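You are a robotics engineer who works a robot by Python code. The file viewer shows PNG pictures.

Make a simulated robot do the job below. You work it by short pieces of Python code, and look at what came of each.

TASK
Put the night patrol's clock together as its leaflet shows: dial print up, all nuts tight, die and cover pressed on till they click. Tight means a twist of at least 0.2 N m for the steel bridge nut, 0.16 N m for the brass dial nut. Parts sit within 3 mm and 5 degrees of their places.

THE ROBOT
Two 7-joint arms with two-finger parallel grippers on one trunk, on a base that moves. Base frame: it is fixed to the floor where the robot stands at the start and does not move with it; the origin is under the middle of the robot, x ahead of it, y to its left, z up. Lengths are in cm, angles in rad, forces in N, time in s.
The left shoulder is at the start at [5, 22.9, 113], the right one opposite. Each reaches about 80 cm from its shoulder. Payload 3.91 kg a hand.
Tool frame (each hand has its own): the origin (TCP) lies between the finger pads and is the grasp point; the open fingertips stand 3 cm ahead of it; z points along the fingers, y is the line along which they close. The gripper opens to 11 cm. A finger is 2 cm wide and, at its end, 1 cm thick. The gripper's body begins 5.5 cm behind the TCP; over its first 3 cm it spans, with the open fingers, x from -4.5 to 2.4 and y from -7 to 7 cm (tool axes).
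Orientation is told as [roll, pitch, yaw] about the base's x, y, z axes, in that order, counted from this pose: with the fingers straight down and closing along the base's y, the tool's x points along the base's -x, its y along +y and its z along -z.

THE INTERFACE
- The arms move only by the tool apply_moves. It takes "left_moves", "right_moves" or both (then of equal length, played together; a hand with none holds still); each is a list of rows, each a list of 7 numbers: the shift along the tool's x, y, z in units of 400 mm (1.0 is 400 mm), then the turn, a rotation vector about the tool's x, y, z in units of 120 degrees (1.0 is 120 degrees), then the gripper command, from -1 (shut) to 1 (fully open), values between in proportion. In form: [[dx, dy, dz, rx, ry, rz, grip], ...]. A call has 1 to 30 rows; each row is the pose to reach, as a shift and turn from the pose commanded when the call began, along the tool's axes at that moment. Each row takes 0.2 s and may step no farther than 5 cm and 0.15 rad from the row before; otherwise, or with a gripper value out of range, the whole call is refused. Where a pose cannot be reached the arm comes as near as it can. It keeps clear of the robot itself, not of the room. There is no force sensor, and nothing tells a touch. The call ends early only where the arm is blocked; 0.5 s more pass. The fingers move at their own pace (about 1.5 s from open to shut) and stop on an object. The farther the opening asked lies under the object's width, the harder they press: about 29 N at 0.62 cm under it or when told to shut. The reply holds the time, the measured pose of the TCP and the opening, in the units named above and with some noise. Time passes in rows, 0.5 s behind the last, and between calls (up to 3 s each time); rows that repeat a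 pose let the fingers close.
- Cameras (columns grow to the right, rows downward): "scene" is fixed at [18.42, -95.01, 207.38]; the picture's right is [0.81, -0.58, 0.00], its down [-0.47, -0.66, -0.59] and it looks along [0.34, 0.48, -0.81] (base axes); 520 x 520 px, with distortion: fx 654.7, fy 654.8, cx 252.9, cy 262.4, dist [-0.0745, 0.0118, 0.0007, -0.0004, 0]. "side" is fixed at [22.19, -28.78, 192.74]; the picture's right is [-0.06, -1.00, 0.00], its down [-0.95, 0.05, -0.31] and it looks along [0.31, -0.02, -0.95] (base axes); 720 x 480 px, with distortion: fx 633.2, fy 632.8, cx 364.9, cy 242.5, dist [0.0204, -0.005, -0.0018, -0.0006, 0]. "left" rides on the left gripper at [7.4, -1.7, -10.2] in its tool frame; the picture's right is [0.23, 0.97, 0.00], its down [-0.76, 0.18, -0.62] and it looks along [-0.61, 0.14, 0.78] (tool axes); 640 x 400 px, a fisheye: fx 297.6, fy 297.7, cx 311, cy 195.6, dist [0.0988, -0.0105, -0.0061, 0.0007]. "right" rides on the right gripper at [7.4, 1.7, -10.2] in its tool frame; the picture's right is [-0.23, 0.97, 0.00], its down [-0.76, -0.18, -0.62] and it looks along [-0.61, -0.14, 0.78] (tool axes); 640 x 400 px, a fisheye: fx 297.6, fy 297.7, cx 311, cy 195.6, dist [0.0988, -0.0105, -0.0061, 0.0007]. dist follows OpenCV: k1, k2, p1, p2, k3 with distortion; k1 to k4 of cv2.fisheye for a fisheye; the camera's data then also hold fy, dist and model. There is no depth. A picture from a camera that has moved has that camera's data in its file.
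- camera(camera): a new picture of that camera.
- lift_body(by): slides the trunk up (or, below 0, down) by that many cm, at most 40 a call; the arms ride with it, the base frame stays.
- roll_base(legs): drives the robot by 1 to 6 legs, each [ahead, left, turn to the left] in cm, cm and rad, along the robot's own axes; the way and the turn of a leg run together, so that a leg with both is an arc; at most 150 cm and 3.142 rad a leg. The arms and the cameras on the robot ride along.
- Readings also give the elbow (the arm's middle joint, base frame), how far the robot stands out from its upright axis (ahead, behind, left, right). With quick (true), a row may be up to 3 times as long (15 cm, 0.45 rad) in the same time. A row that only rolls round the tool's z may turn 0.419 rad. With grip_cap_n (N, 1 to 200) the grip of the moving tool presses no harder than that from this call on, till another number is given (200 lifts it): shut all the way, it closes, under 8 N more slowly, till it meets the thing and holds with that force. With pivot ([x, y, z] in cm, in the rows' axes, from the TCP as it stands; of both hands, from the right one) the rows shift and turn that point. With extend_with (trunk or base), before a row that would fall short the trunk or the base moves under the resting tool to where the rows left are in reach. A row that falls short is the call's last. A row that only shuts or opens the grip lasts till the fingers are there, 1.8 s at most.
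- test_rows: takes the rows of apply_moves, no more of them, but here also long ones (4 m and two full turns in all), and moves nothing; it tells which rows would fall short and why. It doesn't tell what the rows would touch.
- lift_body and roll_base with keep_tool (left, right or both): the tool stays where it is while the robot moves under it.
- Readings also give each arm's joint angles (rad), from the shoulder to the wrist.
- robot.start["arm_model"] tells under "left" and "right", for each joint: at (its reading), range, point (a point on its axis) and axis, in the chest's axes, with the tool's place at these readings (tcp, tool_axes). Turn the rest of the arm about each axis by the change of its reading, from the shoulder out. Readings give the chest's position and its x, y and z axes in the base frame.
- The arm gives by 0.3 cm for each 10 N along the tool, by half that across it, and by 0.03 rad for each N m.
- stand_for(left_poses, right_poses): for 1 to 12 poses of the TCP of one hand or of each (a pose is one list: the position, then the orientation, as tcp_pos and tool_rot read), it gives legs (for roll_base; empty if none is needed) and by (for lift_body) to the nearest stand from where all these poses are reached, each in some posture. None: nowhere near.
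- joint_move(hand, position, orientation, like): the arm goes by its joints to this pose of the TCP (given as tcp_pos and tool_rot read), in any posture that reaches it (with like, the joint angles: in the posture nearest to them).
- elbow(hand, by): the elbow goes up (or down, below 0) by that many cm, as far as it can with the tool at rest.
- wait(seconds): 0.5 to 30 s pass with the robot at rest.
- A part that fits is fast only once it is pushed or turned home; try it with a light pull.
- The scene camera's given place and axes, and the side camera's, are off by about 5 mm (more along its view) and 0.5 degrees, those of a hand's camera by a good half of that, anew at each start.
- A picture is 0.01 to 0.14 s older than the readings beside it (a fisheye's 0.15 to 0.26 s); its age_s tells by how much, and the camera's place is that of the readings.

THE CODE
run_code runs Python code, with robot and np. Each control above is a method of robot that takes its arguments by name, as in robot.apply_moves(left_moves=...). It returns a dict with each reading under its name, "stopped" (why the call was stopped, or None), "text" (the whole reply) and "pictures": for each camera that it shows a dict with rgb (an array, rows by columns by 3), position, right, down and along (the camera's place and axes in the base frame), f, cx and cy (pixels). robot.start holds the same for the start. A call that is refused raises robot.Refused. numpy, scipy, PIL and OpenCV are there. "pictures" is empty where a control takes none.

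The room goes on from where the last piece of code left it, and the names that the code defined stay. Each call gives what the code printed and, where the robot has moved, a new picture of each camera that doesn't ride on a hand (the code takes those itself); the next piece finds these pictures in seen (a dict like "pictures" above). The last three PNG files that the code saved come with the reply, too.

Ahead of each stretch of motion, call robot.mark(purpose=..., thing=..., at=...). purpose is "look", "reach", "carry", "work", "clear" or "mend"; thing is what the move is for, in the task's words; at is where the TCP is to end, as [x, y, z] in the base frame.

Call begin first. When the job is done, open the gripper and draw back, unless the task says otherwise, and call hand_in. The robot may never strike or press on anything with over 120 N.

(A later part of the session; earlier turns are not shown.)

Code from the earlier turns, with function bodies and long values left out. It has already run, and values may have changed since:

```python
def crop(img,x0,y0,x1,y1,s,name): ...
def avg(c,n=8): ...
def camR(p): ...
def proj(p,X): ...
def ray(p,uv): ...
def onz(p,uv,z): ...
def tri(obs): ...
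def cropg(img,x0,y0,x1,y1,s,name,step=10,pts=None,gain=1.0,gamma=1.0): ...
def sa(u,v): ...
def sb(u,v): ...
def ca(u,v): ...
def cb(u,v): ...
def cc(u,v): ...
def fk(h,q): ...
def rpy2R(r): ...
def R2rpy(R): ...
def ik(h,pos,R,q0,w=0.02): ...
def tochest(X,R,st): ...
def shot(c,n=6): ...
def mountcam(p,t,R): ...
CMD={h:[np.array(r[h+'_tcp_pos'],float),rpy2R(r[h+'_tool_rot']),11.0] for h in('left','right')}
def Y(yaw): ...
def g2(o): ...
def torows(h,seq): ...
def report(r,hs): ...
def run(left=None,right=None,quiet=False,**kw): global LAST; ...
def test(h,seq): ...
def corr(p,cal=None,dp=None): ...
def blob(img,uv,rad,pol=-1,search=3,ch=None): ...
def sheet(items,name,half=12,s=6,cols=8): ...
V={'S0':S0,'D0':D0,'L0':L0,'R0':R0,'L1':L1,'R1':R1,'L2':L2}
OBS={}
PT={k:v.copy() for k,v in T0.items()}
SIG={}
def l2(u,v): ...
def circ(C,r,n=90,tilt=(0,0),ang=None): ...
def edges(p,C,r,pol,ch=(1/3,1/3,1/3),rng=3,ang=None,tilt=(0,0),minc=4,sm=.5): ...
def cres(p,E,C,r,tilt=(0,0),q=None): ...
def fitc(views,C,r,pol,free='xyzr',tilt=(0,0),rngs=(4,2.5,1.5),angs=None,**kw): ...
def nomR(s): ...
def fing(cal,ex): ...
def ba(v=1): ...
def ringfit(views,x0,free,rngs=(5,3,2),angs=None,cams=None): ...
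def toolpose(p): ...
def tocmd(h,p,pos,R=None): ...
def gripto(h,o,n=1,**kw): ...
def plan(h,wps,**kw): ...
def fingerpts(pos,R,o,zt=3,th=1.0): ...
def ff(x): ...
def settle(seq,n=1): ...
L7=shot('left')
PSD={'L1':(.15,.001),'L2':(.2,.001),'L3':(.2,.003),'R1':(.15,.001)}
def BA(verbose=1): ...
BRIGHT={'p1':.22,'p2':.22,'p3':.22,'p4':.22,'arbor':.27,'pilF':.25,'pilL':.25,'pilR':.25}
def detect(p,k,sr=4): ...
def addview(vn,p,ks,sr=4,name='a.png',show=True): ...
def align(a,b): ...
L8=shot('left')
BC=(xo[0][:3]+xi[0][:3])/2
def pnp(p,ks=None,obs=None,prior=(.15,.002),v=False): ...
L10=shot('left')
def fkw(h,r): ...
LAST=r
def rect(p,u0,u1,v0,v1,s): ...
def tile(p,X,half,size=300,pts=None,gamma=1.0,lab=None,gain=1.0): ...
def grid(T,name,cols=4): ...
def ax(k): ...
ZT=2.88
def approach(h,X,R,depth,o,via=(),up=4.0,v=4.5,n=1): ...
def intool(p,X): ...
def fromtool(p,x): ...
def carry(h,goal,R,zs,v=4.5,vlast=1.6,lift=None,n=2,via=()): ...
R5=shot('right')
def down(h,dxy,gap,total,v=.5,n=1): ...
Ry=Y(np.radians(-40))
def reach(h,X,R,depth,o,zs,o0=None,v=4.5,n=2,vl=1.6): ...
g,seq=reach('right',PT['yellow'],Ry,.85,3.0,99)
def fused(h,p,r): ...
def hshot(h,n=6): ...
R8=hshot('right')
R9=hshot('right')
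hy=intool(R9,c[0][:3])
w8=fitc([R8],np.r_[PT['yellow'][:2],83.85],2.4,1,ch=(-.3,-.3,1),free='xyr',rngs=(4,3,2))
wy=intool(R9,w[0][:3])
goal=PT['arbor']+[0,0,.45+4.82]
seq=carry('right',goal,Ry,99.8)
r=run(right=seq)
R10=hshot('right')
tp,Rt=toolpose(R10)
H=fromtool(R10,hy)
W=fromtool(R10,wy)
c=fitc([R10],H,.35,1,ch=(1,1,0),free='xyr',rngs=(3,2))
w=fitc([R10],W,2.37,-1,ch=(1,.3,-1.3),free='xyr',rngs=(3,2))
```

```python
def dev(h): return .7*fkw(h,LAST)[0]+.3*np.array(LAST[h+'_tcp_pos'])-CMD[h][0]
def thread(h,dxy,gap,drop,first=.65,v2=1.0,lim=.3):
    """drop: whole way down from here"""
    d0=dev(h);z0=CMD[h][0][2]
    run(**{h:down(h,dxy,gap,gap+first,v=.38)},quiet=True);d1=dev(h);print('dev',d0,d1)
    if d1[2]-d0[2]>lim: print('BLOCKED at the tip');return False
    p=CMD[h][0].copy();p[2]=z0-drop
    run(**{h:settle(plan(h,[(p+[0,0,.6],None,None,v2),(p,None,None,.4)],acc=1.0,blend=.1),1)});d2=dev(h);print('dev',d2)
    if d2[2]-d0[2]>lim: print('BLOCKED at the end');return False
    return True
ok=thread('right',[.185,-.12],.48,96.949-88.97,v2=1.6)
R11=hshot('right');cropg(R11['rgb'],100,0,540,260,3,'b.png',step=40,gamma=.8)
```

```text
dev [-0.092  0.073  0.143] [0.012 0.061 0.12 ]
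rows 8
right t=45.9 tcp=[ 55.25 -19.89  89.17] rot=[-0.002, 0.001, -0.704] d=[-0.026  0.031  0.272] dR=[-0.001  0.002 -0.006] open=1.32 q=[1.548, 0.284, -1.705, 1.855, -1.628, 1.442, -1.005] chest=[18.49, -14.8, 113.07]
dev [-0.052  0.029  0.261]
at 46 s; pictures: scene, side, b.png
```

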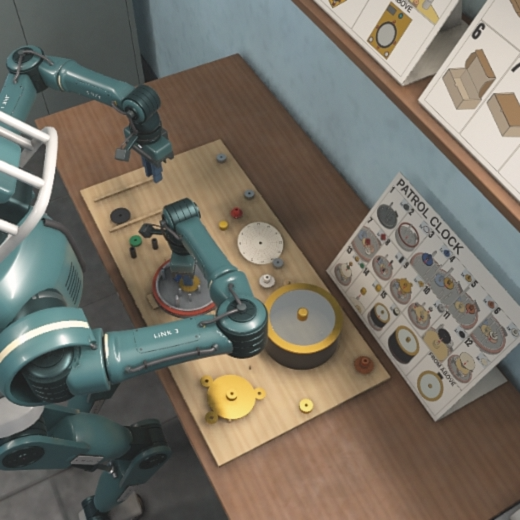

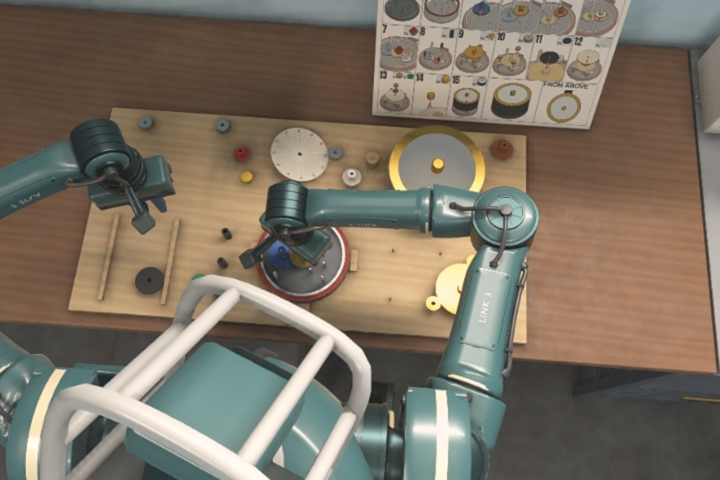

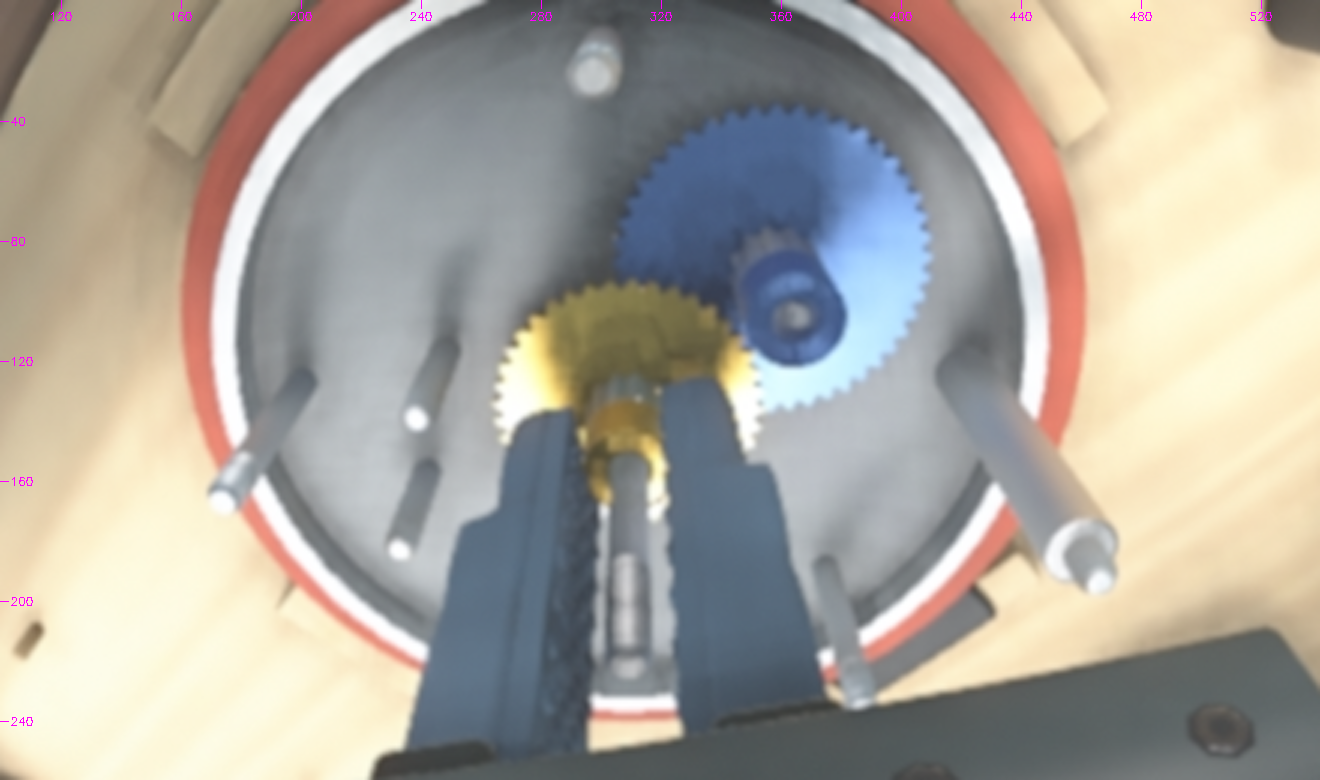

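```python
robot.mark(purpose='clear',thing='yellow wheel',at=[55.2,-19.9,99])
r=gripto('right',2.6);print(dev('right'))
R12=hshot('right');addview('R12',R12,['p1','p3','p4','pilL','pilR','post'],name='a.png',sr=3);pnp(R12,prior=(.06,.001));print(toolpose(R12)[0])
for p,C,lab in((R12,np.r_[PT['arbor'][:2],84.65],'y'),):
    print(fitc([p],C,2.37,-1,ch=(1,.3,-1.3),free='zr',rngs=(5,3,2),angs=[np.arange(40,240,3)])[:3])
print('blue',fitc([R12,R10],np.r_[PT['p1'][:2],84.3],2.69,1,ch=(1,0,-1),free='xyzr',rngs=(4,2.5,2),angs=[np.arange(-20,220,3)]*2)[:3])
T=[]
for z in(86.85,):
    T.append(tile(R12,np.r_[PT['arbor'][:2],86],3.2,650,pts=np.vstack([circ(np.r_[PT['arbor'][:2],z],.68,24),circ(np.r_[PT['arbor'][:2],z-2.22],2.37,48)]),gamma=.8))
    T.append(tile(R12,np.r_[PT['p1'][:2],86],3.2,650,pts=np.vstack([circ(np.r_[PT['p1'][:2],z],.68,24),circ(np.r_[PT['p1'][:2],z-2.52],2.69,48)]),gamma=.8))
grid(T,'b.png',2)
```

```text
rows 1
right t=46.5 tcp=[ 55.31 -19.96  88.91] rot=[-0.002, 0.001, -0.704] d=[ 0.034 -0.039  0.012] dR=[-0.001  0.002 -0.006] open=2.64 q=[1.545, 0.286, -1.707, 1.852, -1.634, 1.44, -1.009] chest=[18.54, -14.81, 113.05]
[ 0.102 -0.07   0.04 ]
pnp dp [-0.058  0.025  0.061] [ 1.152 -0.733 -1.086] rms 3.32 [('p1', [1.8, 11.3]), ('pilL', [-1.1, 0.1]), ('pilR', [0.4, -0.9])]
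[ 55.295 -19.94   88.991]
(array([ 55.106, -19.828,  85.107,   2.332,   0.   ,   0.   ]), np.float64(0.59), [62])
blue (array([ 55.544, -16.368,  84.932,   2.625,   0.   ,   0.   ]), np.float64(0.21), [80, 80])
at 47 s; pictures: scene, side, a.png, b.png
```

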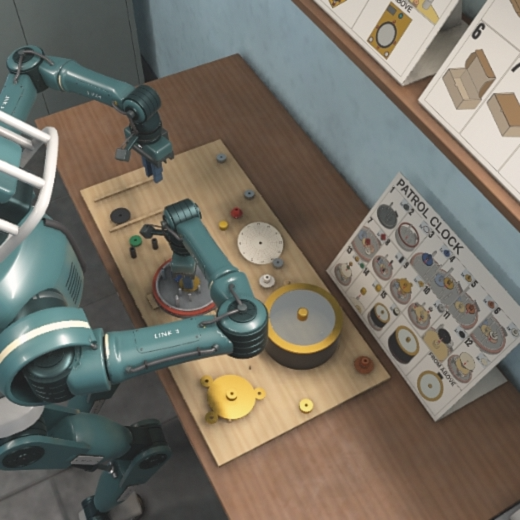

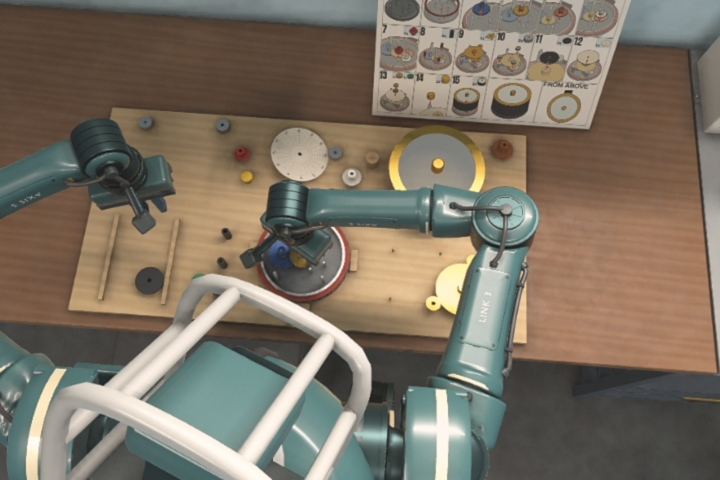

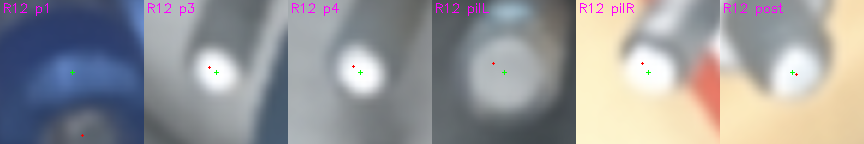

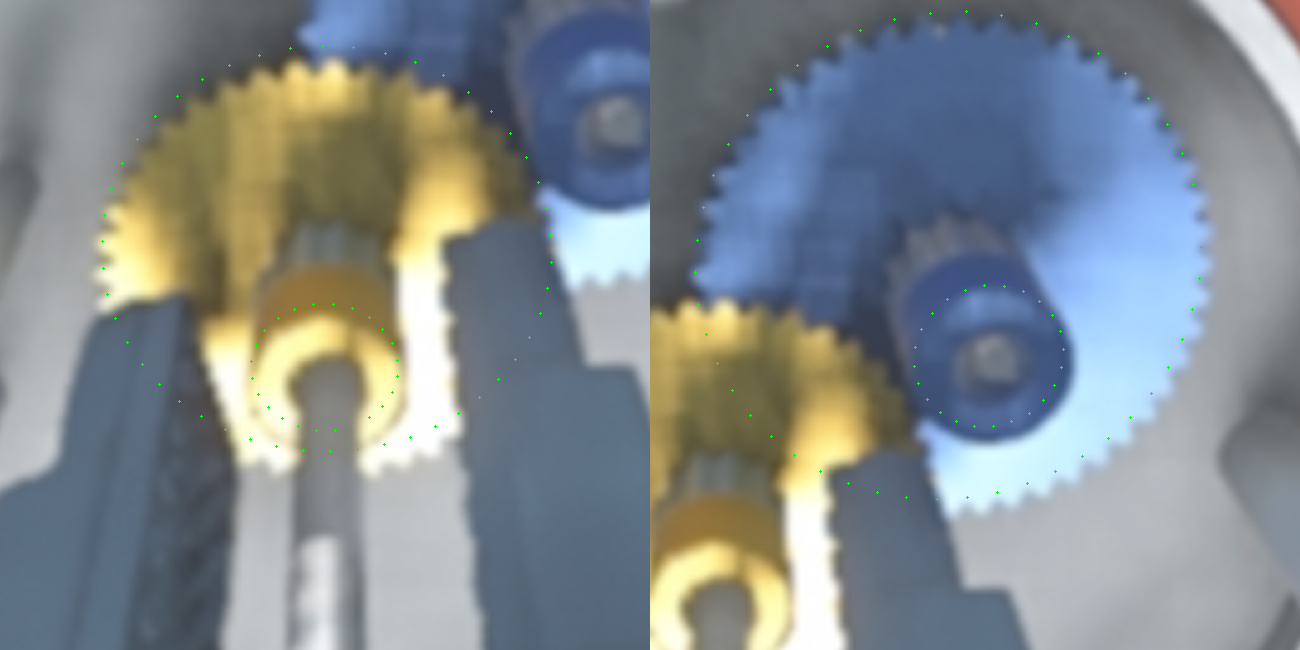

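```python
OBS.pop(('R12','p1'));PSD['R12']=(.06,.001);pnp(R12,prior=(.06,.001))
T=[]
for p,k,rr_ in((L10,'p1',.25),(L10,'p2',.25),(L10,'arbor',.28),(R5,'p2',.25)):
    T.append(tile(p,np.r_[PT[k][:2],84.4],1.0,400,pts=np.vstack([circ(np.r_[PT[k][:2],z],rr_,14) for z in(84.0,84.4)]),gamma=1.3,lab=k))
grid(T,'a.png',4)
print('floor edge',fitc([L10,L8,R5,R10],np.r_[BC[:2],84.4],7.05,-1,free='z',rngs=(4,3),angs=[np.arange(-110,-10,3),np.arange(-110,-10,3),np.arange(-60,0,3),np.arange(-130,-100,3)])[:3])
print('blue hub',fitc([R12,R10],np.r_[PT['p1'][:2],87.15],.35,1,ch=(0,0,1),free='xyzr',rngs=(2,1.5))[:3])
print('blue',fitc([R12,R10,R11],np.r_[PT['p1'][:2],84.7],2.69,1,ch=(1,0,-1),free='xyz',rngs=(4,2.5,2),angs=[np.arange(-20,220,3)]*3)[:3])
```

```text
pnp dp [-0.07   0.019  0.046] [ 1.068 -0.534 -0.451] rms 0.47 [('pilR', [0.5, -0.7]), ('post', [0.6, 0.7])]
floor edge (array([ 55.102, -19.817,  84.293,   7.05 ,   0.   ,   0.   ]), np.float64(0.29), [23, 26, 4, 10])
blue hub (array([ 55.548, -16.381,  87.181,   0.362,   0.   ,   0.   ]), np.float64(0.11), [35, 90])
blue (array([ 55.657, -16.433,  84.486,   2.69 ,   0.   ,   0.   ]), np.float64(0.39), [80, 80, 79])
at 47 s; pictures: a.png
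```

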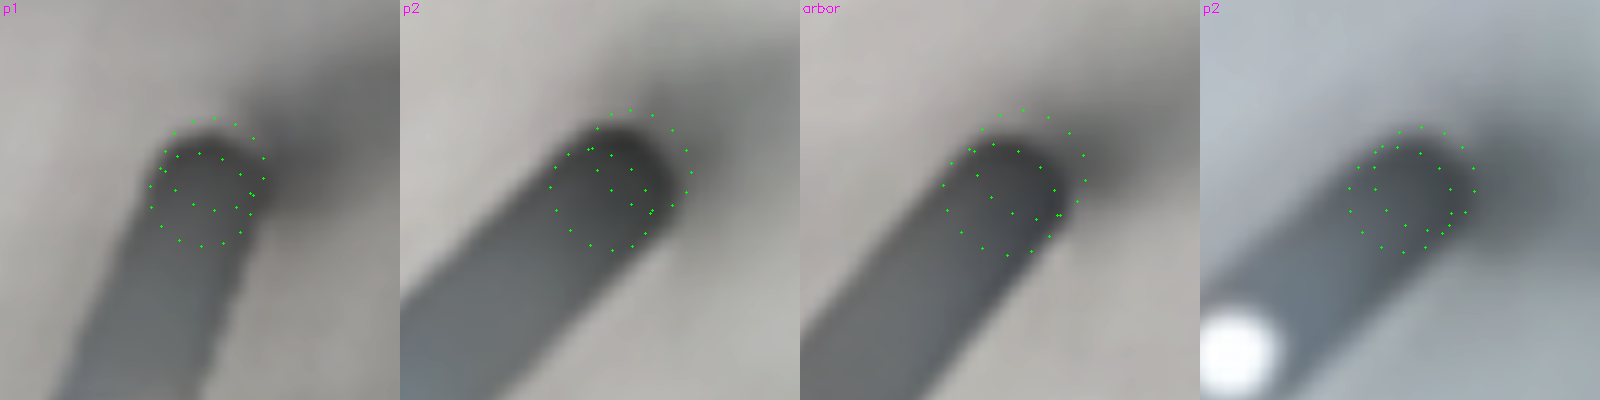

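```python
Rc_=Y(np.radians(-35))
g,seq=reach('right',PT['copper'],Rc_,.85,3.2,99);test('right',seq)
robot.mark(purpose='reach',thing='copper wheel',at=g.tolist())
r=run(right=seq);print(dev('right'))
R13=hshot('right')
c=fitc([R13],PT['copper'],.35,1,ch=(1,.5,0),free='xyr',rngs=(5,3,2),minc=2);print(c[:3],intool(R13,c[0][:3]))
cropg(R13['rgb'],0,0,640,400,2,'b.png',step=40)
```

```text
test 20 every row is in reach
rows 20
right t=50.6 tcp=[ 73.94 -57.85  88.12] rot=[0.0, -0.003, -0.611] d=[0.036 0.185 0.041] dR=[-0.002 -0.002 -0.   ] open=3.23 q=[1.484, 0.62, -1.606, 0.826, -1.566, 1.457, -2.461] chest=[18.52, -14.85, 112.68]
[ 0.066  0.011 -0.035]
(array([ 73.923, -58.154,  86.049,   0.343,   0.   ,   0.   ]), np.float64(0.19), [90]) [-0.026 -0.133  2.015]
at 51 s; pictures: scene, side, b.png
```

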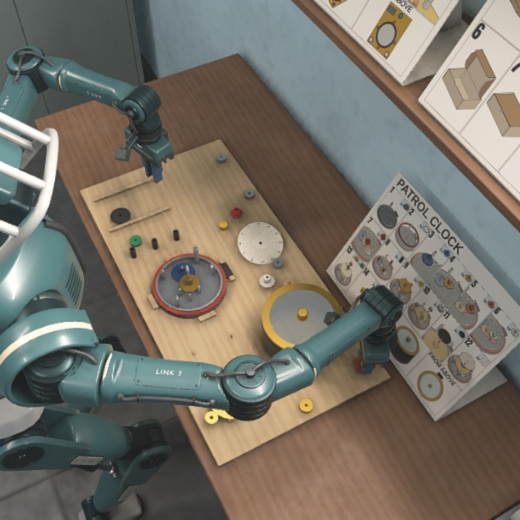

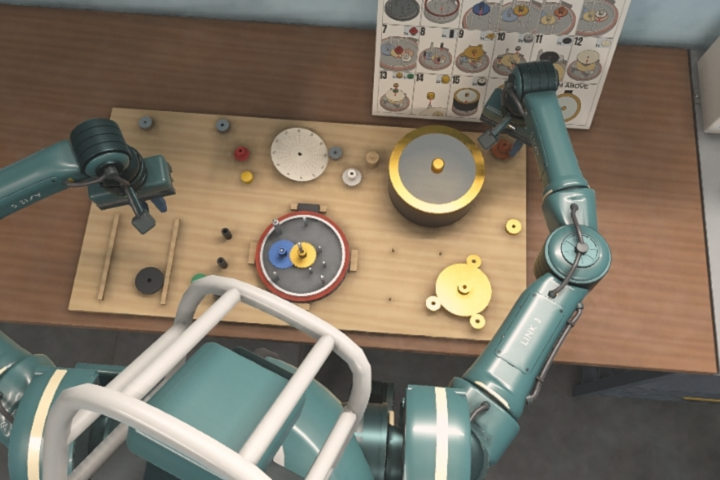

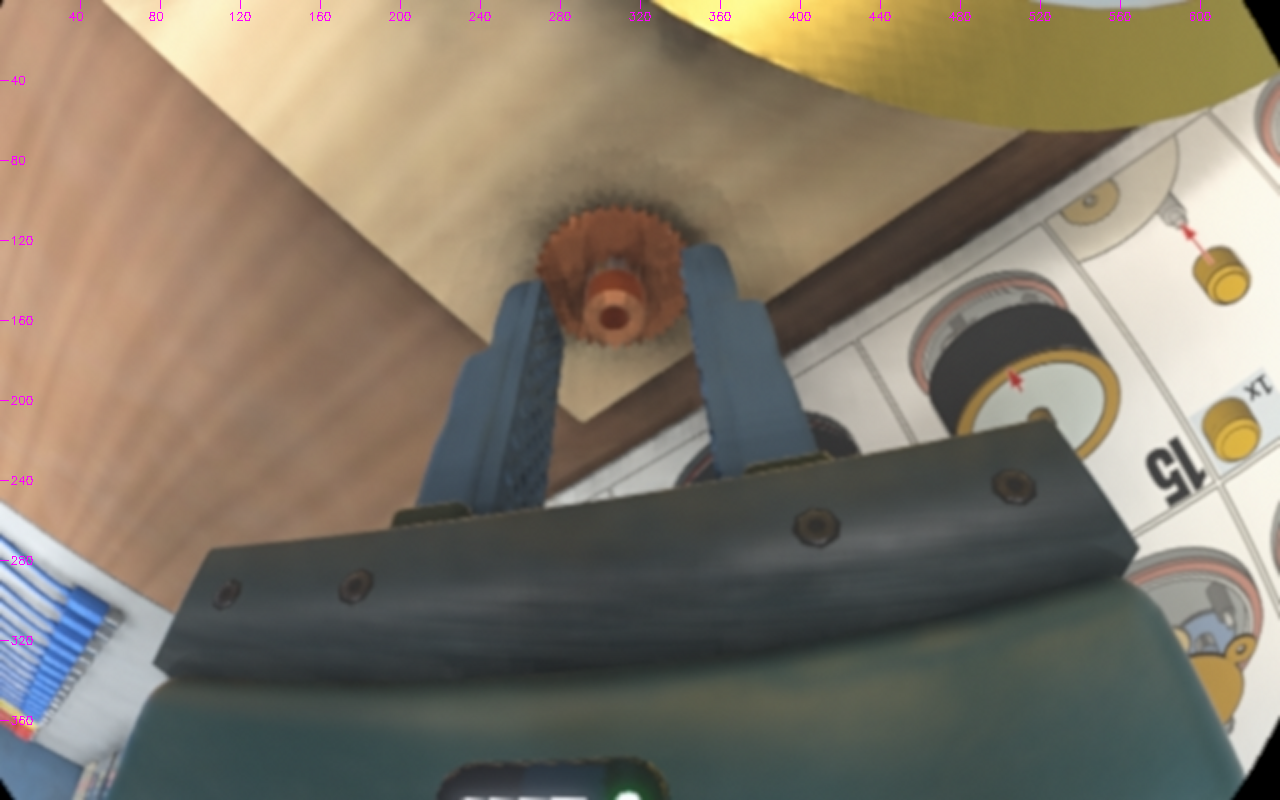

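```python
PT['copper'][2]=86.08
c=fitc([R13],np.r_[c[0][:2],86.08],.35,1,ch=(1,.5,0),free='xyr',rngs=(3,2),minc=2);w0=fitc([R13],np.r_[c[0][:2],84.2],2.05,-1,ch=(1,-1.2,0),free='xyr',rngs=(4,3,2));print('open',intool(R13,c[0][:3]),intool(R13,w0[0][:3]),w0[0][3])
r=gripto('right',0.0);assert r['right_opening']>1.1
R14=hshot('right')
c=fitc([R14],fromtool(R14,[0,0,1.99]),.35,1,ch=(1,.5,0),free='xyr',rngs=(4,3,2),minc=1.5);hy=intool(R14,c[0][:3]);print(c[:3],hy)
w=fitc([R14],fromtool(R14,[0,0,1.99+1.88]),w0[0][3],-1,ch=(1,-1.2,0),free='xy',rngs=(4,3,2),minc=2);wy=intool(R14,w[0][:3]);print(w[:3],wy)
T=[tile(R14,c[0][:3],3,600,pts=np.vstack([circ(c[0][:3],c[0][3],24),circ(w[0][:3],w[0][3],48)]),gamma=.7)]
goal=PT['p2']+[.08,-.05,.5+4.85]
seq=carry('right',goal,Rc_,100)
robot.mark(purpose='carry',thing='copper wheel',at=[goal[0],goal[1],89.2])
r=run(right=seq);print(dev('right'))
R15=hshot('right')
grid(T,'a.png',1)
cropg(R15['rgb'],0,0,640,300,2,'b.png',step=40)
```

```text
open [-0.007 -0.128  1.984] [ 0.011 -0.113  3.864] 2.0714507332159333
rows 1
right t=51.4 tcp=[ 73.94 -57.85  88.12] rot=[0.0, -0.003, -0.611] d=[0.036 0.185 0.041] dR=[-0.002 -0.002 -0.   ] open=1.42 q=[1.484, 0.62, -1.606, 0.826, -1.566, 1.457, -2.461] chest=[18.52, -14.85, 112.68]
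(array([ 73.965, -57.987,  86.074,   0.357,   0.   ,   0.   ]), np.float64(0.2), [84]) [0.036 0.028 1.99 ]
(array([ 73.968, -58.047,  84.194,   2.071,   0.   ,   0.   ]), np.float64(0.54), [56]) [ 0.006 -0.019  3.87 ]
rows 22
right t=55.9 tcp=[ 55.88 -22.94  92.22] rot=[0.0, -0.001, -0.614] d=[-0.024  0.114 -0.038] dR=[-0.001 -0.001 -0.003] open=1.42 q=[1.59, 0.382, -1.655, 1.897, -1.58, 1.494, -1.154] chest=[18.55, -14.8, 113.13]
[ 0.049  0.084 -0.089]
at 56 s; pictures: scene, side, a.png, b.png
```

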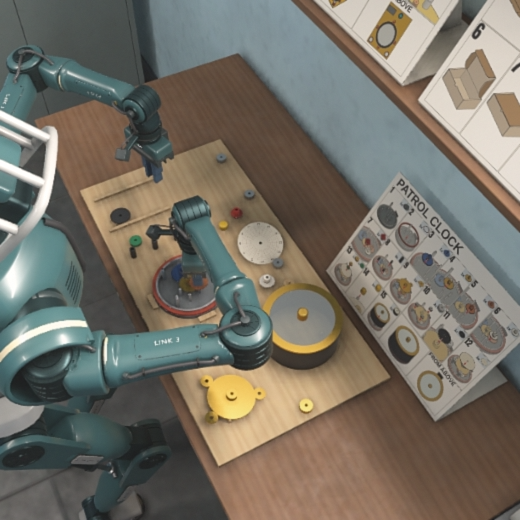

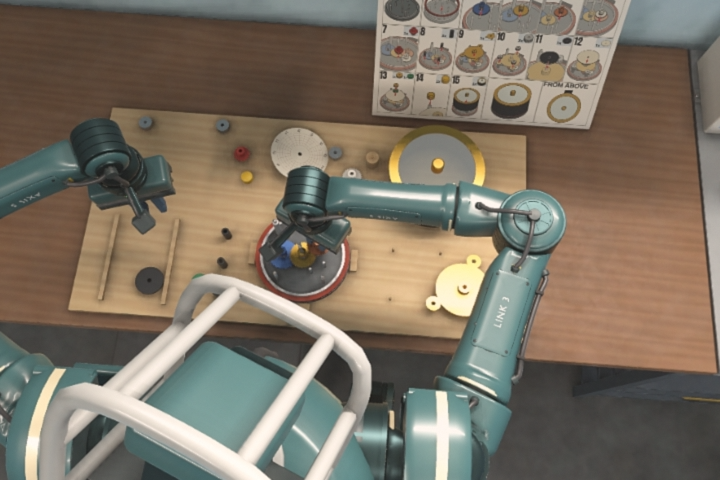

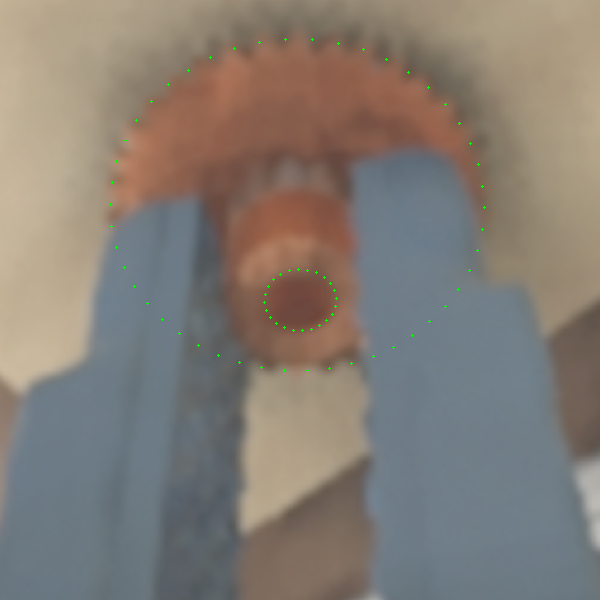

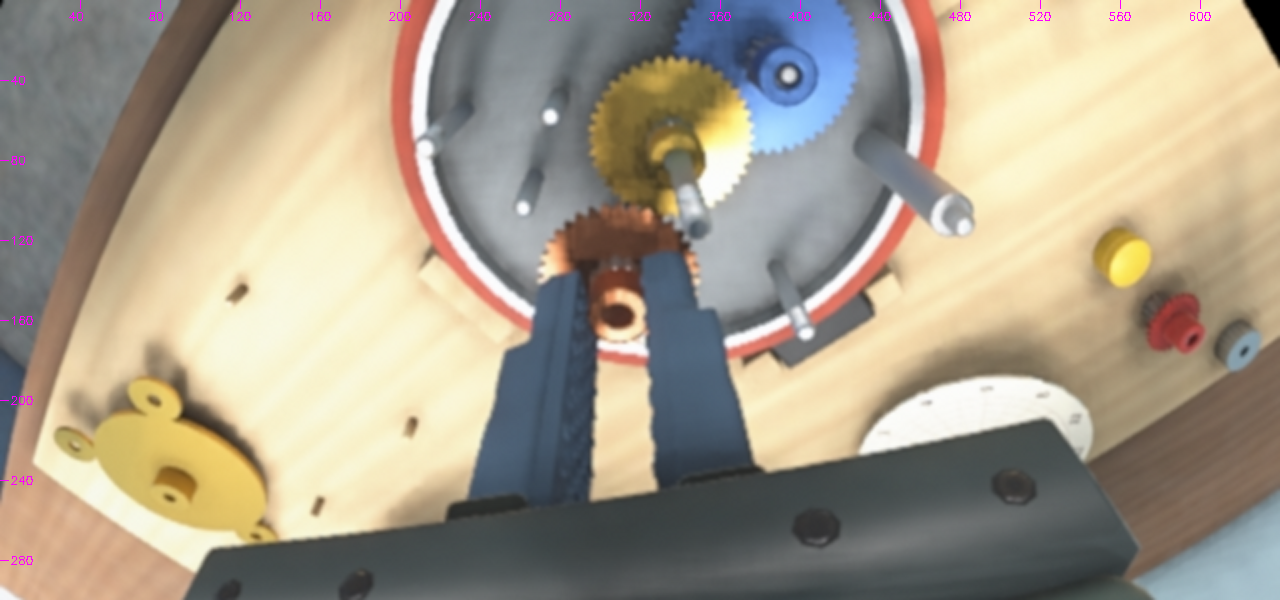

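```python
addview('R15',R15,['p1','p3','p4','pilF','post','nut2','red','bridge','brB'],name='a.png',sr=2.5);PSD['R15']=(.05,.001)
pnp(R15,prior=(.06,.001))
tp,Rt=toolpose(R15);print(tp,R2rpy(Rt),CMD['right'][0])
H=fromtool(R15,[0,0,1.99]);c=fitc([R15],H,.35,1,ch=(1,1,0),free='xyr',rngs=(3,2));print(c[:3],intool(R15,c[0][:3]))
print('bottom',fromtool(R15,[0.005,-.015,4.84]),'pin',PT['p2'])
```

```text
pnp dp [-0.061  0.034  0.017] [-0.496  1.035  0.299] rms 0.45 [('pilF', [-0.0, 1.0]), ('post', [1.5, -0.3])]
[ 55.89  -22.94   92.227] [-0.001 -0.002 -0.612] [ 55.904 -23.054  92.258]
(array([ 55.878, -22.952,  90.237,   0.364,   0.   ,   0.   ]), np.float64(0.19), [89]) [ 0.006 -0.016  1.99 ]
bottom [ 55.883 -22.957  87.387] pin [ 55.824 -23.004  86.908]
at 56 s; pictures: a.png
```

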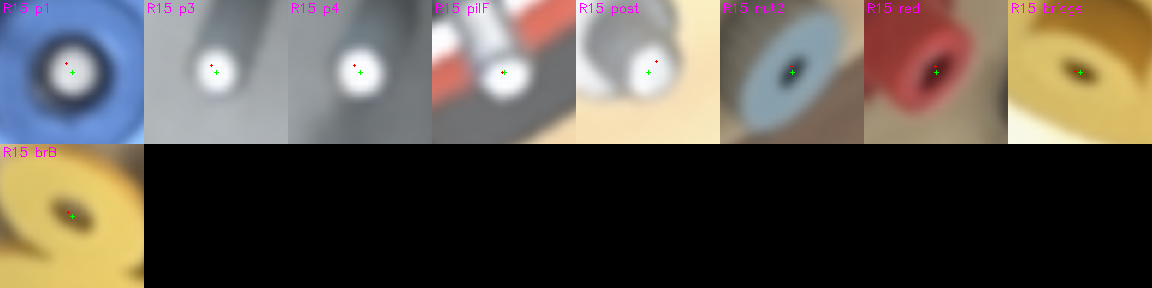

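```python
for k in('post','pilF'): SIG['R15',k]=.7
ok=thread('right',[-.06,-.047],.48,92.227-89.17)
if ok:
    robot.mark(purpose='clear',thing='copper wheel',at=[55.8,-23,98])
    r=gripto('right',2.4);print(dev('right'))
    R16=hshot('right');cropg(R16['rgb'],100,0,540,260,3,'a.png',step=40,gamma=.8)
    Rw=Y(np.radians(-28))
    g,seq=reach('right',PT['white'],Rw,.85,3.0,96.5)
    robot.mark(purpose='reach',thing='white wheel',at=g.tolist())
    r=run(right=seq);print(dev('right'))
    R17=hshot('right')
    c=fitc([R17],PT['white'],.35,1,free='xyr',rngs=(5,3,2),minc=2);print(c[:3],intool(R17,c[0][:3]))
    cropg(R17['rgb'],0,0,640,400,2,'b.png',step=40)
```

```text
dev [ 0.049  0.084 -0.089] [0.082 0.043 0.036]
rows 5
right t=58.2 tcp=[ 55.76 -23.04  89.32] rot=[0.0, -0.001, -0.614] d=[-0.084  0.061  0.119] dR=[-0.001 -0.001 -0.003] open=1.42 q=[1.539, 0.382, -1.696, 1.892, -1.644, 1.45, -1.154] chest=[18.55, -14.8, 113.13]
dev [0.006 0.038 0.022]
rows 1
right t=58.8 tcp=[ 55.77 -23.04  89.31] rot=[0.0, -0.001, -0.614] d=[-0.074  0.061  0.109] dR=[-0.001 -0.001 -0.003] open=2.37 q=[1.539, 0.382, -1.696, 1.89, -1.644, 1.45, -1.154] chest=[18.55, -14.8, 113.13]
[0.054 0.024 0.019]
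rows 13
right t=61.5 tcp=[ 69.99 -29.33  88.16] rot=[0.0, 0.0, -0.489] d=[0.181 0.065 0.069] dR=[ 0.  0. -0.] open=2.99 q=[1.508, 0.33, -1.672, 1.311, -1.597, 1.438, -1.805] chest=[18.55, -14.8, 113.16]
[ 0.181 -0.028 -0.007]
(array([ 69.825, -29.413,  86.061,   0.328,   0.   ,   0.   ]), np.float64(0.09), [90]) [ 0.121 -0.069  2.028]
at 62 s; pictures: scene, side, a.png, b.png
```

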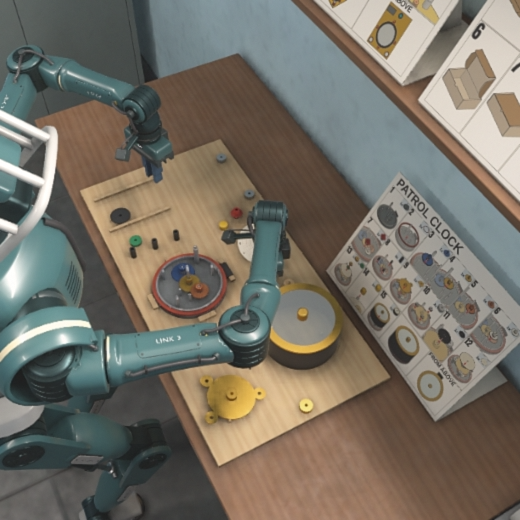

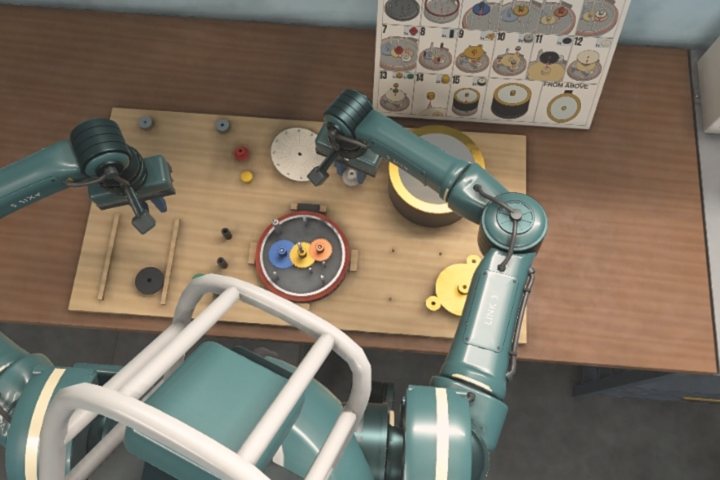

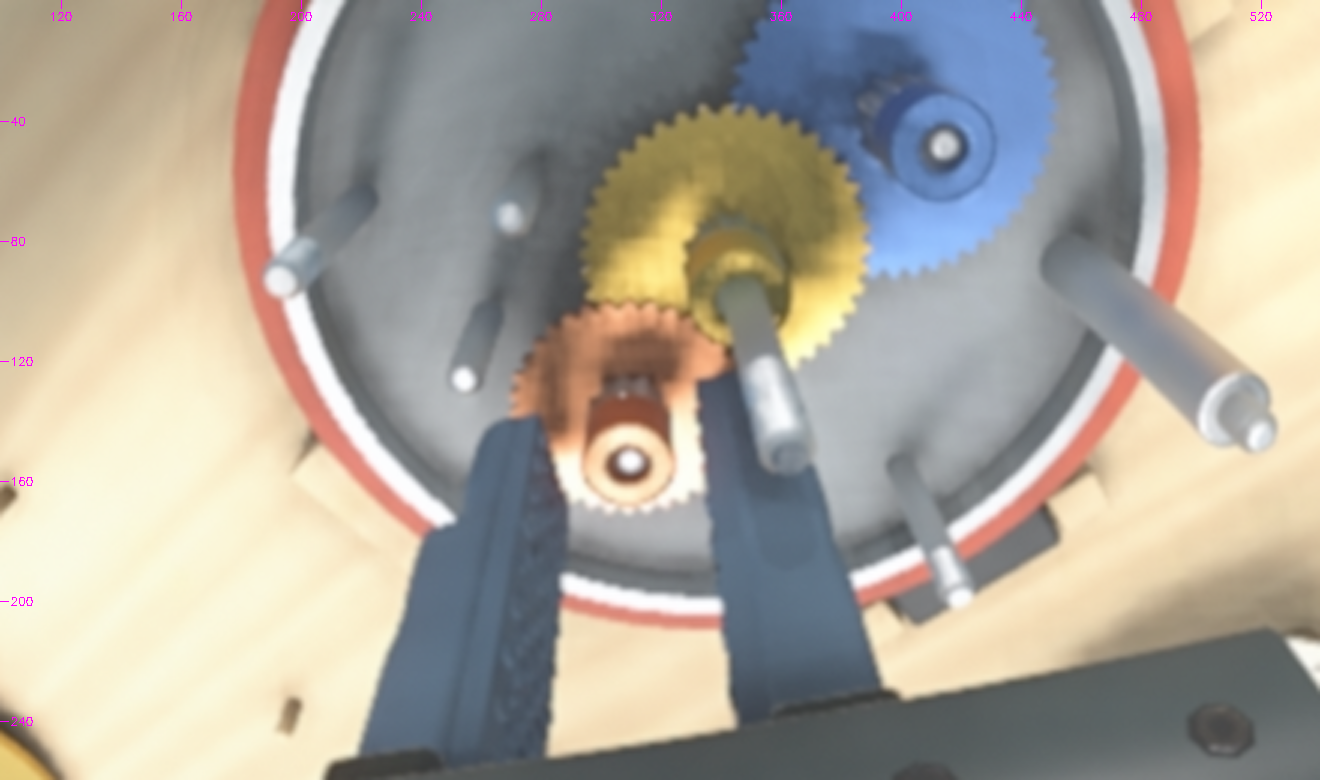

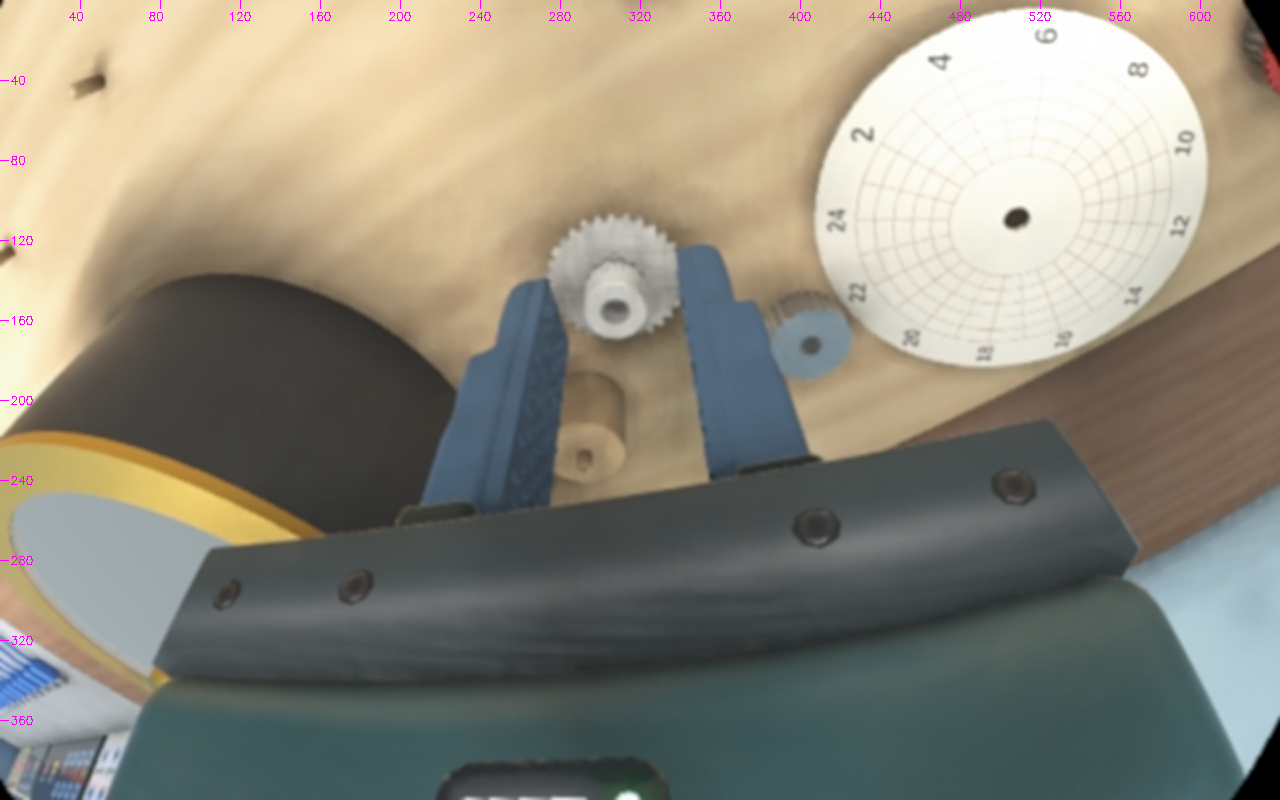

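```python
addview('R17',R17,['white','nut3','dial'],show=False);PSD['R17']=(.05,.001);pnp(R17,prior=(.05,.001));print(intool(R17,PT['white']))
r=gripto('right',0.0);assert r['right_opening']>1.1
R18=hshot('right')
c=fitc([R18],fromtool(R18,[0.1,0,2.02]),.35,1,free='xyr',rngs=(4,3,2),minc=1.5);hy=intool(R18,c[0][:3]);print(c[:3],hy)
goal=PT['p3']+[.03,-.05,.5+4.87]-Rw@np.array([hy[0],0,0])
seq=carry('right',goal,Rw,96.5)
robot.mark(purpose='carry',thing='white wheel',at=[goal[0],goal[1],89.2])
r=run(right=seq);print(dev('right'))
R19=hshot('right')
cropg(R19['rgb'],0,0,640,300,2,'b.png',step=40)
addview('R19',R19,['p1','p4','pilF','pilR','post','arbor','nut2','red','bridge','brB','dial'],name='a.png',sr=2.5);PSD['R19']=(.05,.001)
pnp(R19,prior=(.06,.001))
tp,Rt=toolpose(R19);print(tp,R2rpy(Rt),CMD['right'][0])
H=fromtool(R19,[hy[0],0,2.02]);c=fitc([R19],H,.35,1,free='xyr',rngs=(3,2));hy2=intool(R19,c[0][:3]);print(c[:3],hy2)
print('bottom',fromtool(R19,[hy2[0],-.015,4.87]),'pin',PT['p3'])
```

```text
pnp dp [-0.026  0.03   0.053] [-0.063  0.357  1.081] rms 0.58 [('white', [-0.1, 1.3])]
[ 0.106 -0.079  2.08 ]
rows 1
right t=62.3 tcp=[ 69.98 -29.32  88.16] rot=[0.0, 0.0, -0.489] d=[0.171 0.075 0.069] dR=[ 0.  0. -0.] open=1.32 q=[1.508, 0.33, -1.67, 1.311, -1.599, 1.438, -1.805] chest=[18.55, -14.8, 113.16]
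(array([ 69.882, -29.341,  86.094,   0.321,   0.   ,   0.   ]), np.float64(0.1), [90]) [0.117 0.006 2.02 ]
rows 14
right t=65.2 tcp=[ 53.1  -23.69  92.26] rot=[0.0, 0.0, -0.489] d=[-0.005  0.035 -0.015] dR=[ 0.  0. -0.] open=1.32 q=[1.6, 0.428, -1.656, 2.018, -1.578, 1.494, -1.203] chest=[18.47, -14.79, 112.91]
[-0.053  0.023 -0.025]
pnp dp [-0.01   0.048  0.008] [ 0.308  0.2   -0.22 ] rms 3.56 [('p1', [-0.8, -0.2]), ('pilF', [-0.7, -0.5]), ('post', [1.9, 0.1]), ('arbor', [0.3, 1.5]), ('dial', [3.0, 16.2])]
[ 53.062 -23.658  92.289] [-0.     0.001 -0.489] [ 53.105 -23.725  92.275]
(array([ 52.979, -23.61 ,  90.27 ,   0.346,   0.   ,   0.   ]), np.float64(0.11), [90]) [0.093 0.004 2.02 ]
bottom [ 52.966 -23.624  87.419] pin [ 52.972 -23.62   86.905]
at 65 s; pictures: scene, side, b.png, a.png
```

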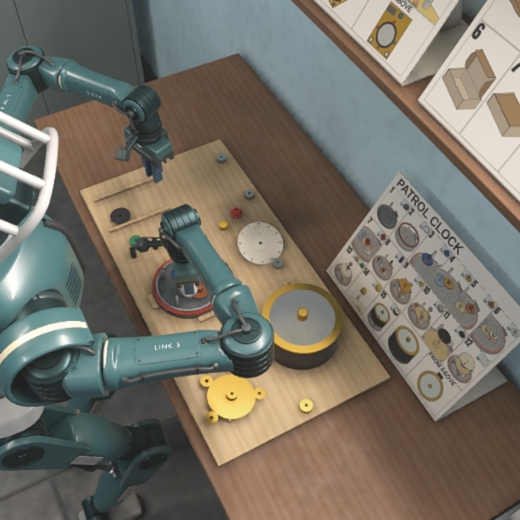

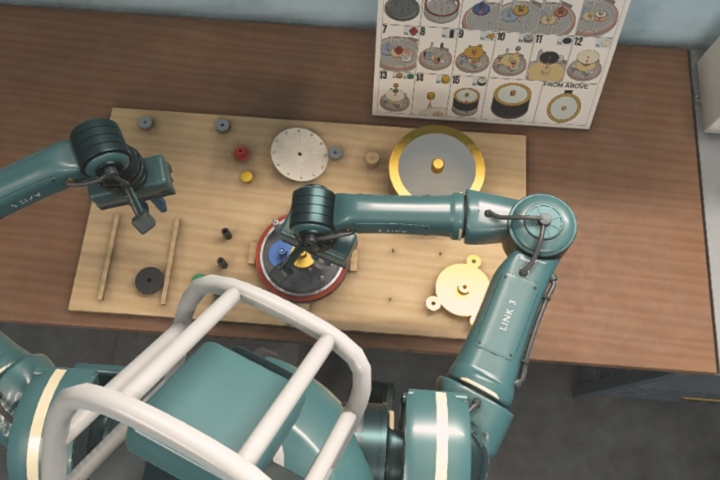

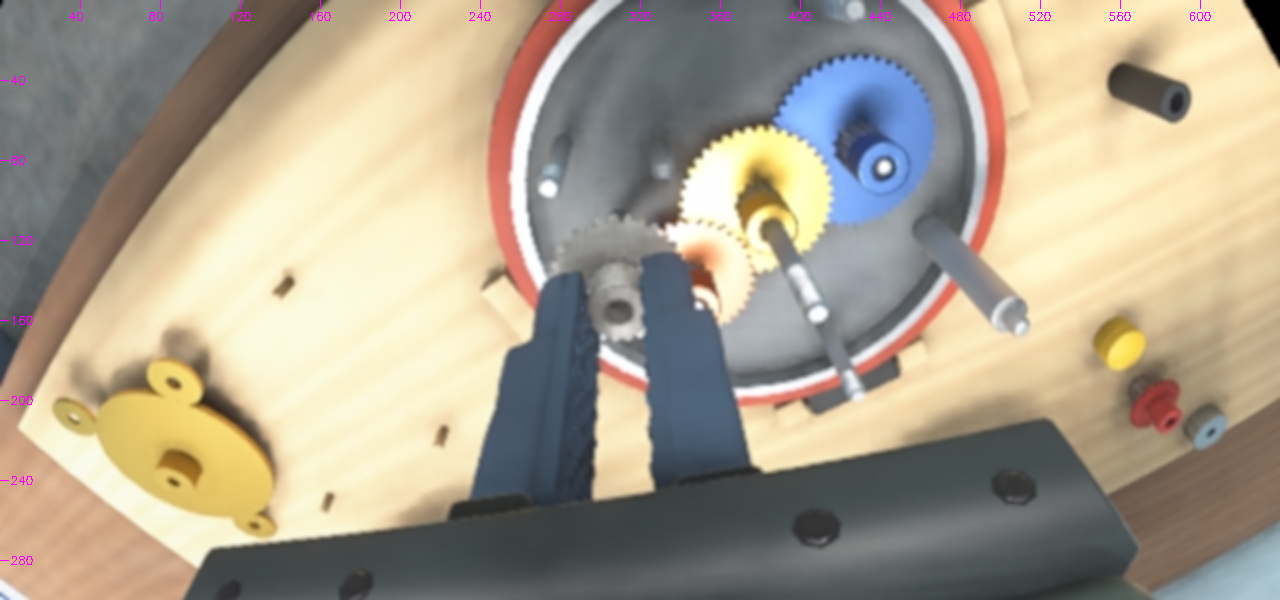

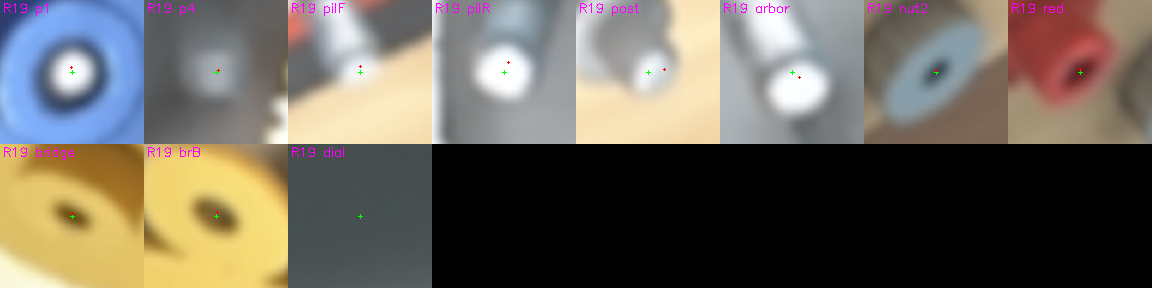

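```python
for k in('dial','arbor','post'): OBS.pop(('R19',k))
pnp(R19,prior=(.06,.001));H=fromtool(R19,[hy2[0]+.005,-.005,4.87]);dxy=(PT['p3']-H)[:2];print(dxy)
ok=thread('right',dxy,.5,toolpose(R19)[0][2]-89.2)
if ok:
    robot.mark(purpose='clear',thing='white wheel',at=[53,-23.6,97])
    r=gripto('right',2.2);print(dev('right'))
R20=hshot('right');cropg(R20['rgb'],160,0,600,260,3,'a.png',step=40,gamma=.8)
```

```text
pnp dp [-0.018  0.04  -0.046] [-0.158 -0.099 -0.228] rms 0.25 []
[0.009 0.009]
dev [-0.053  0.023 -0.025] [-0.033  0.009 -0.029]
rows 5
right t=67.6 tcp=[ 53.08 -23.62  89.4 ] rot=[0.002, 0.003, -0.489] d=[-0.035  0.096  0.164] dR=[ 0.003  0.002 -0.   ] open=1.32 q=[1.548, 0.426, -1.698, 2.005, -1.644, 1.452, -1.206] chest=[18.45, -14.77, 112.91]
dev [-0.022  0.04   0.164]
rows 1
right t=68.1 tcp=[ 53.1  -23.65  89.39] rot=[0.002, 0.003, -0.489] d=[-0.015  0.066  0.154] dR=[ 0.003  0.002 -0.   ] open=2.2 q=[1.548, 0.426, -1.698, 2.005, -1.644, 1.452, -1.208] chest=[18.46, -14.79, 112.91]
[-0.013  0.018  0.155]
at 68 s; pictures: scene, side, a.png
```

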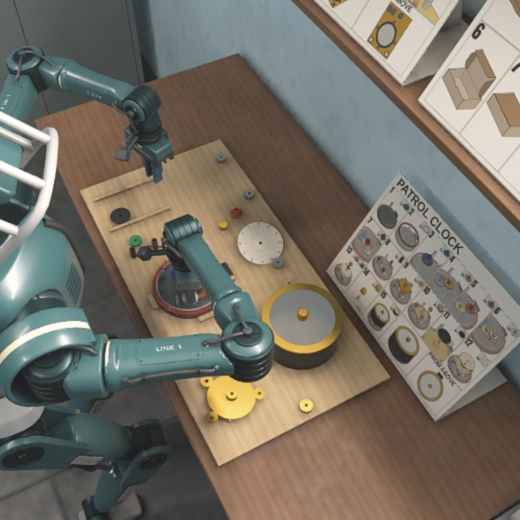

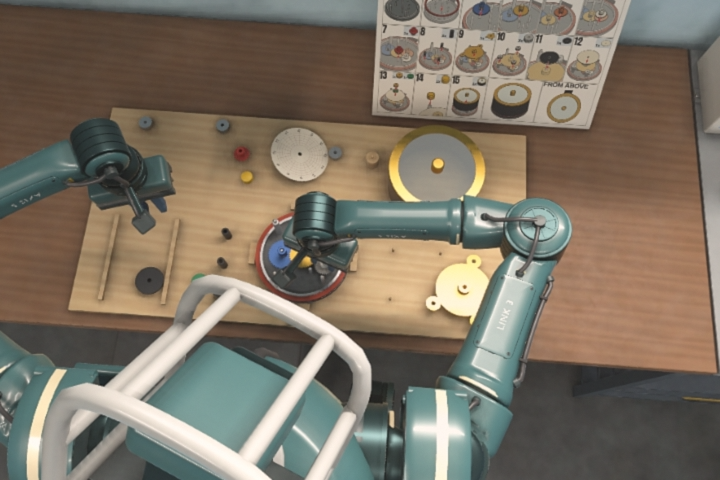

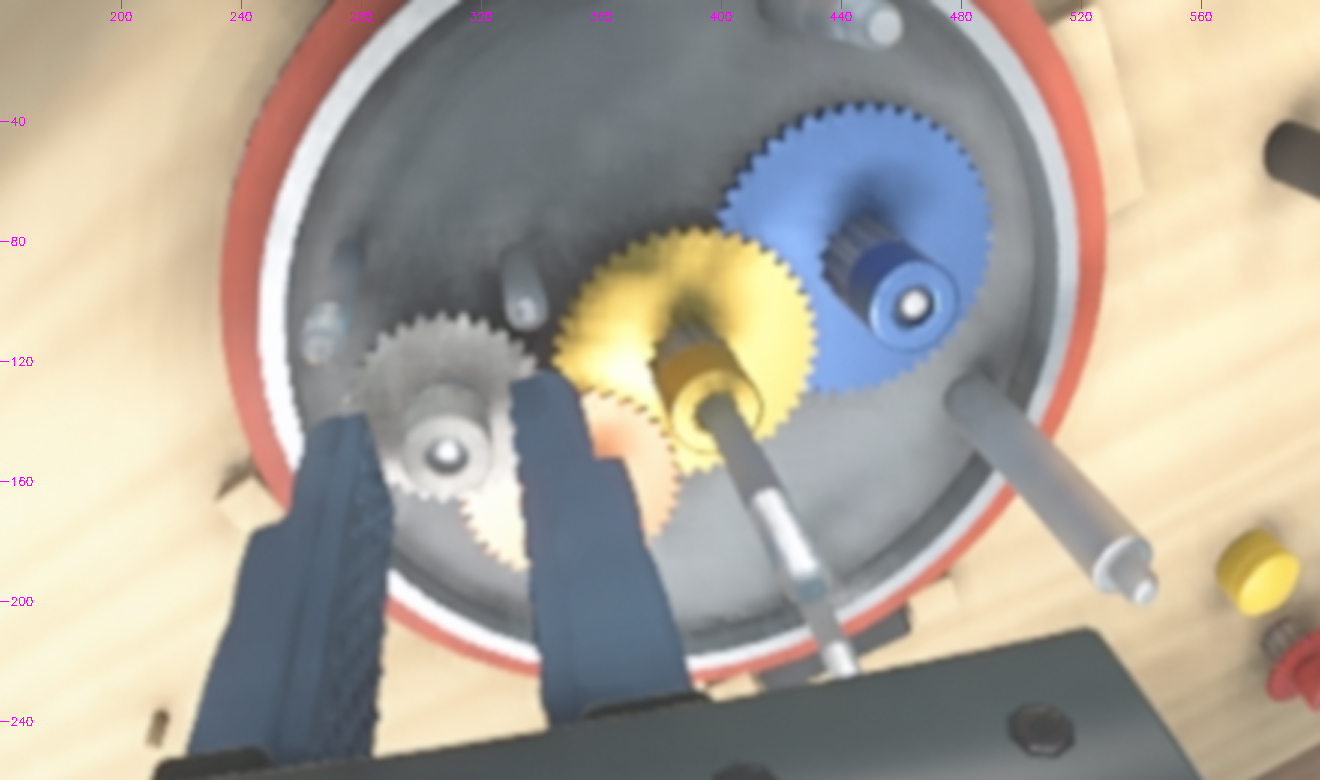

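```python
Rr_=Y(np.radians(70))
p0=CMD['right'][0].copy()
seqR=plan('right',[(np.r_[p0[:2],97],None,None,3.5),([48.5,-47.5,97],Y(np.radians(-5)),4.0,4.5)],blend=2)
g=PT['red']+[0,0,ZT-.85]
seqL=settle(plan('left',[(np.r_[g[:2],95],Rr_,3.0,4),(g+[0,0,2.5],None,None,3.5),(g,None,None,1.6)],blend=3),2)
test('left',seqL);test('right',seqR)
robot.mark(purpose='reach',thing='red wheel',at=g.tolist())
r=run(left=seqL,right=seqR);print(dev('left'))
L12=hshot('left');R21=hshot('right')
c=fitc([L12],PT['red'],.35,1,ch=(1,0,0),free='xyr',rngs=(5,3,2),minc=2);print(c[:3],intool(L12,c[0][:3]))
cropg(L12['rgb'],0,0,640,300,2,'a.png',step=40);cropg(R21['rgb'],0,0,640,300,2,'b.png',step=40)
```

```text
test 15 every row is in reach
test 10 every row is in reach
rows 15
left t=71.2 tcp=[75.56 -9.09 88.13] rot=[0.002, 0.002, 1.219] d=[ 0.001 -0.019  0.008] dR=[-0.001  0.003 -0.003] open=3.01 q=[1.525, 0.424, -1.693, 1.243, -1.564, 1.422, -0.962] chest=[18.51, -14.84, 113.11]
right t=71.2 tcp=[ 48.35 -47.34  96.99] rot=[0.003, 0.003, -0.089] d=[-0.15  0.16 -0.01] dR=[ 0.003  0.003 -0.002] open=4.01 q=[1.67, 1.278, -1.566, 2.253, -1.482, 1.632, -2.213] chest=[18.51, -14.84, 113.11]
[ 0.002 -0.138  0.028]
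(array([75.678, -9.111, 86.092,  0.335,  0.   ,  0.   ]), np.float64(0.1), [90]) [-0.106 -0.099  2.045]
at 71 s; pictures: scene, side, a.png, b.png
```

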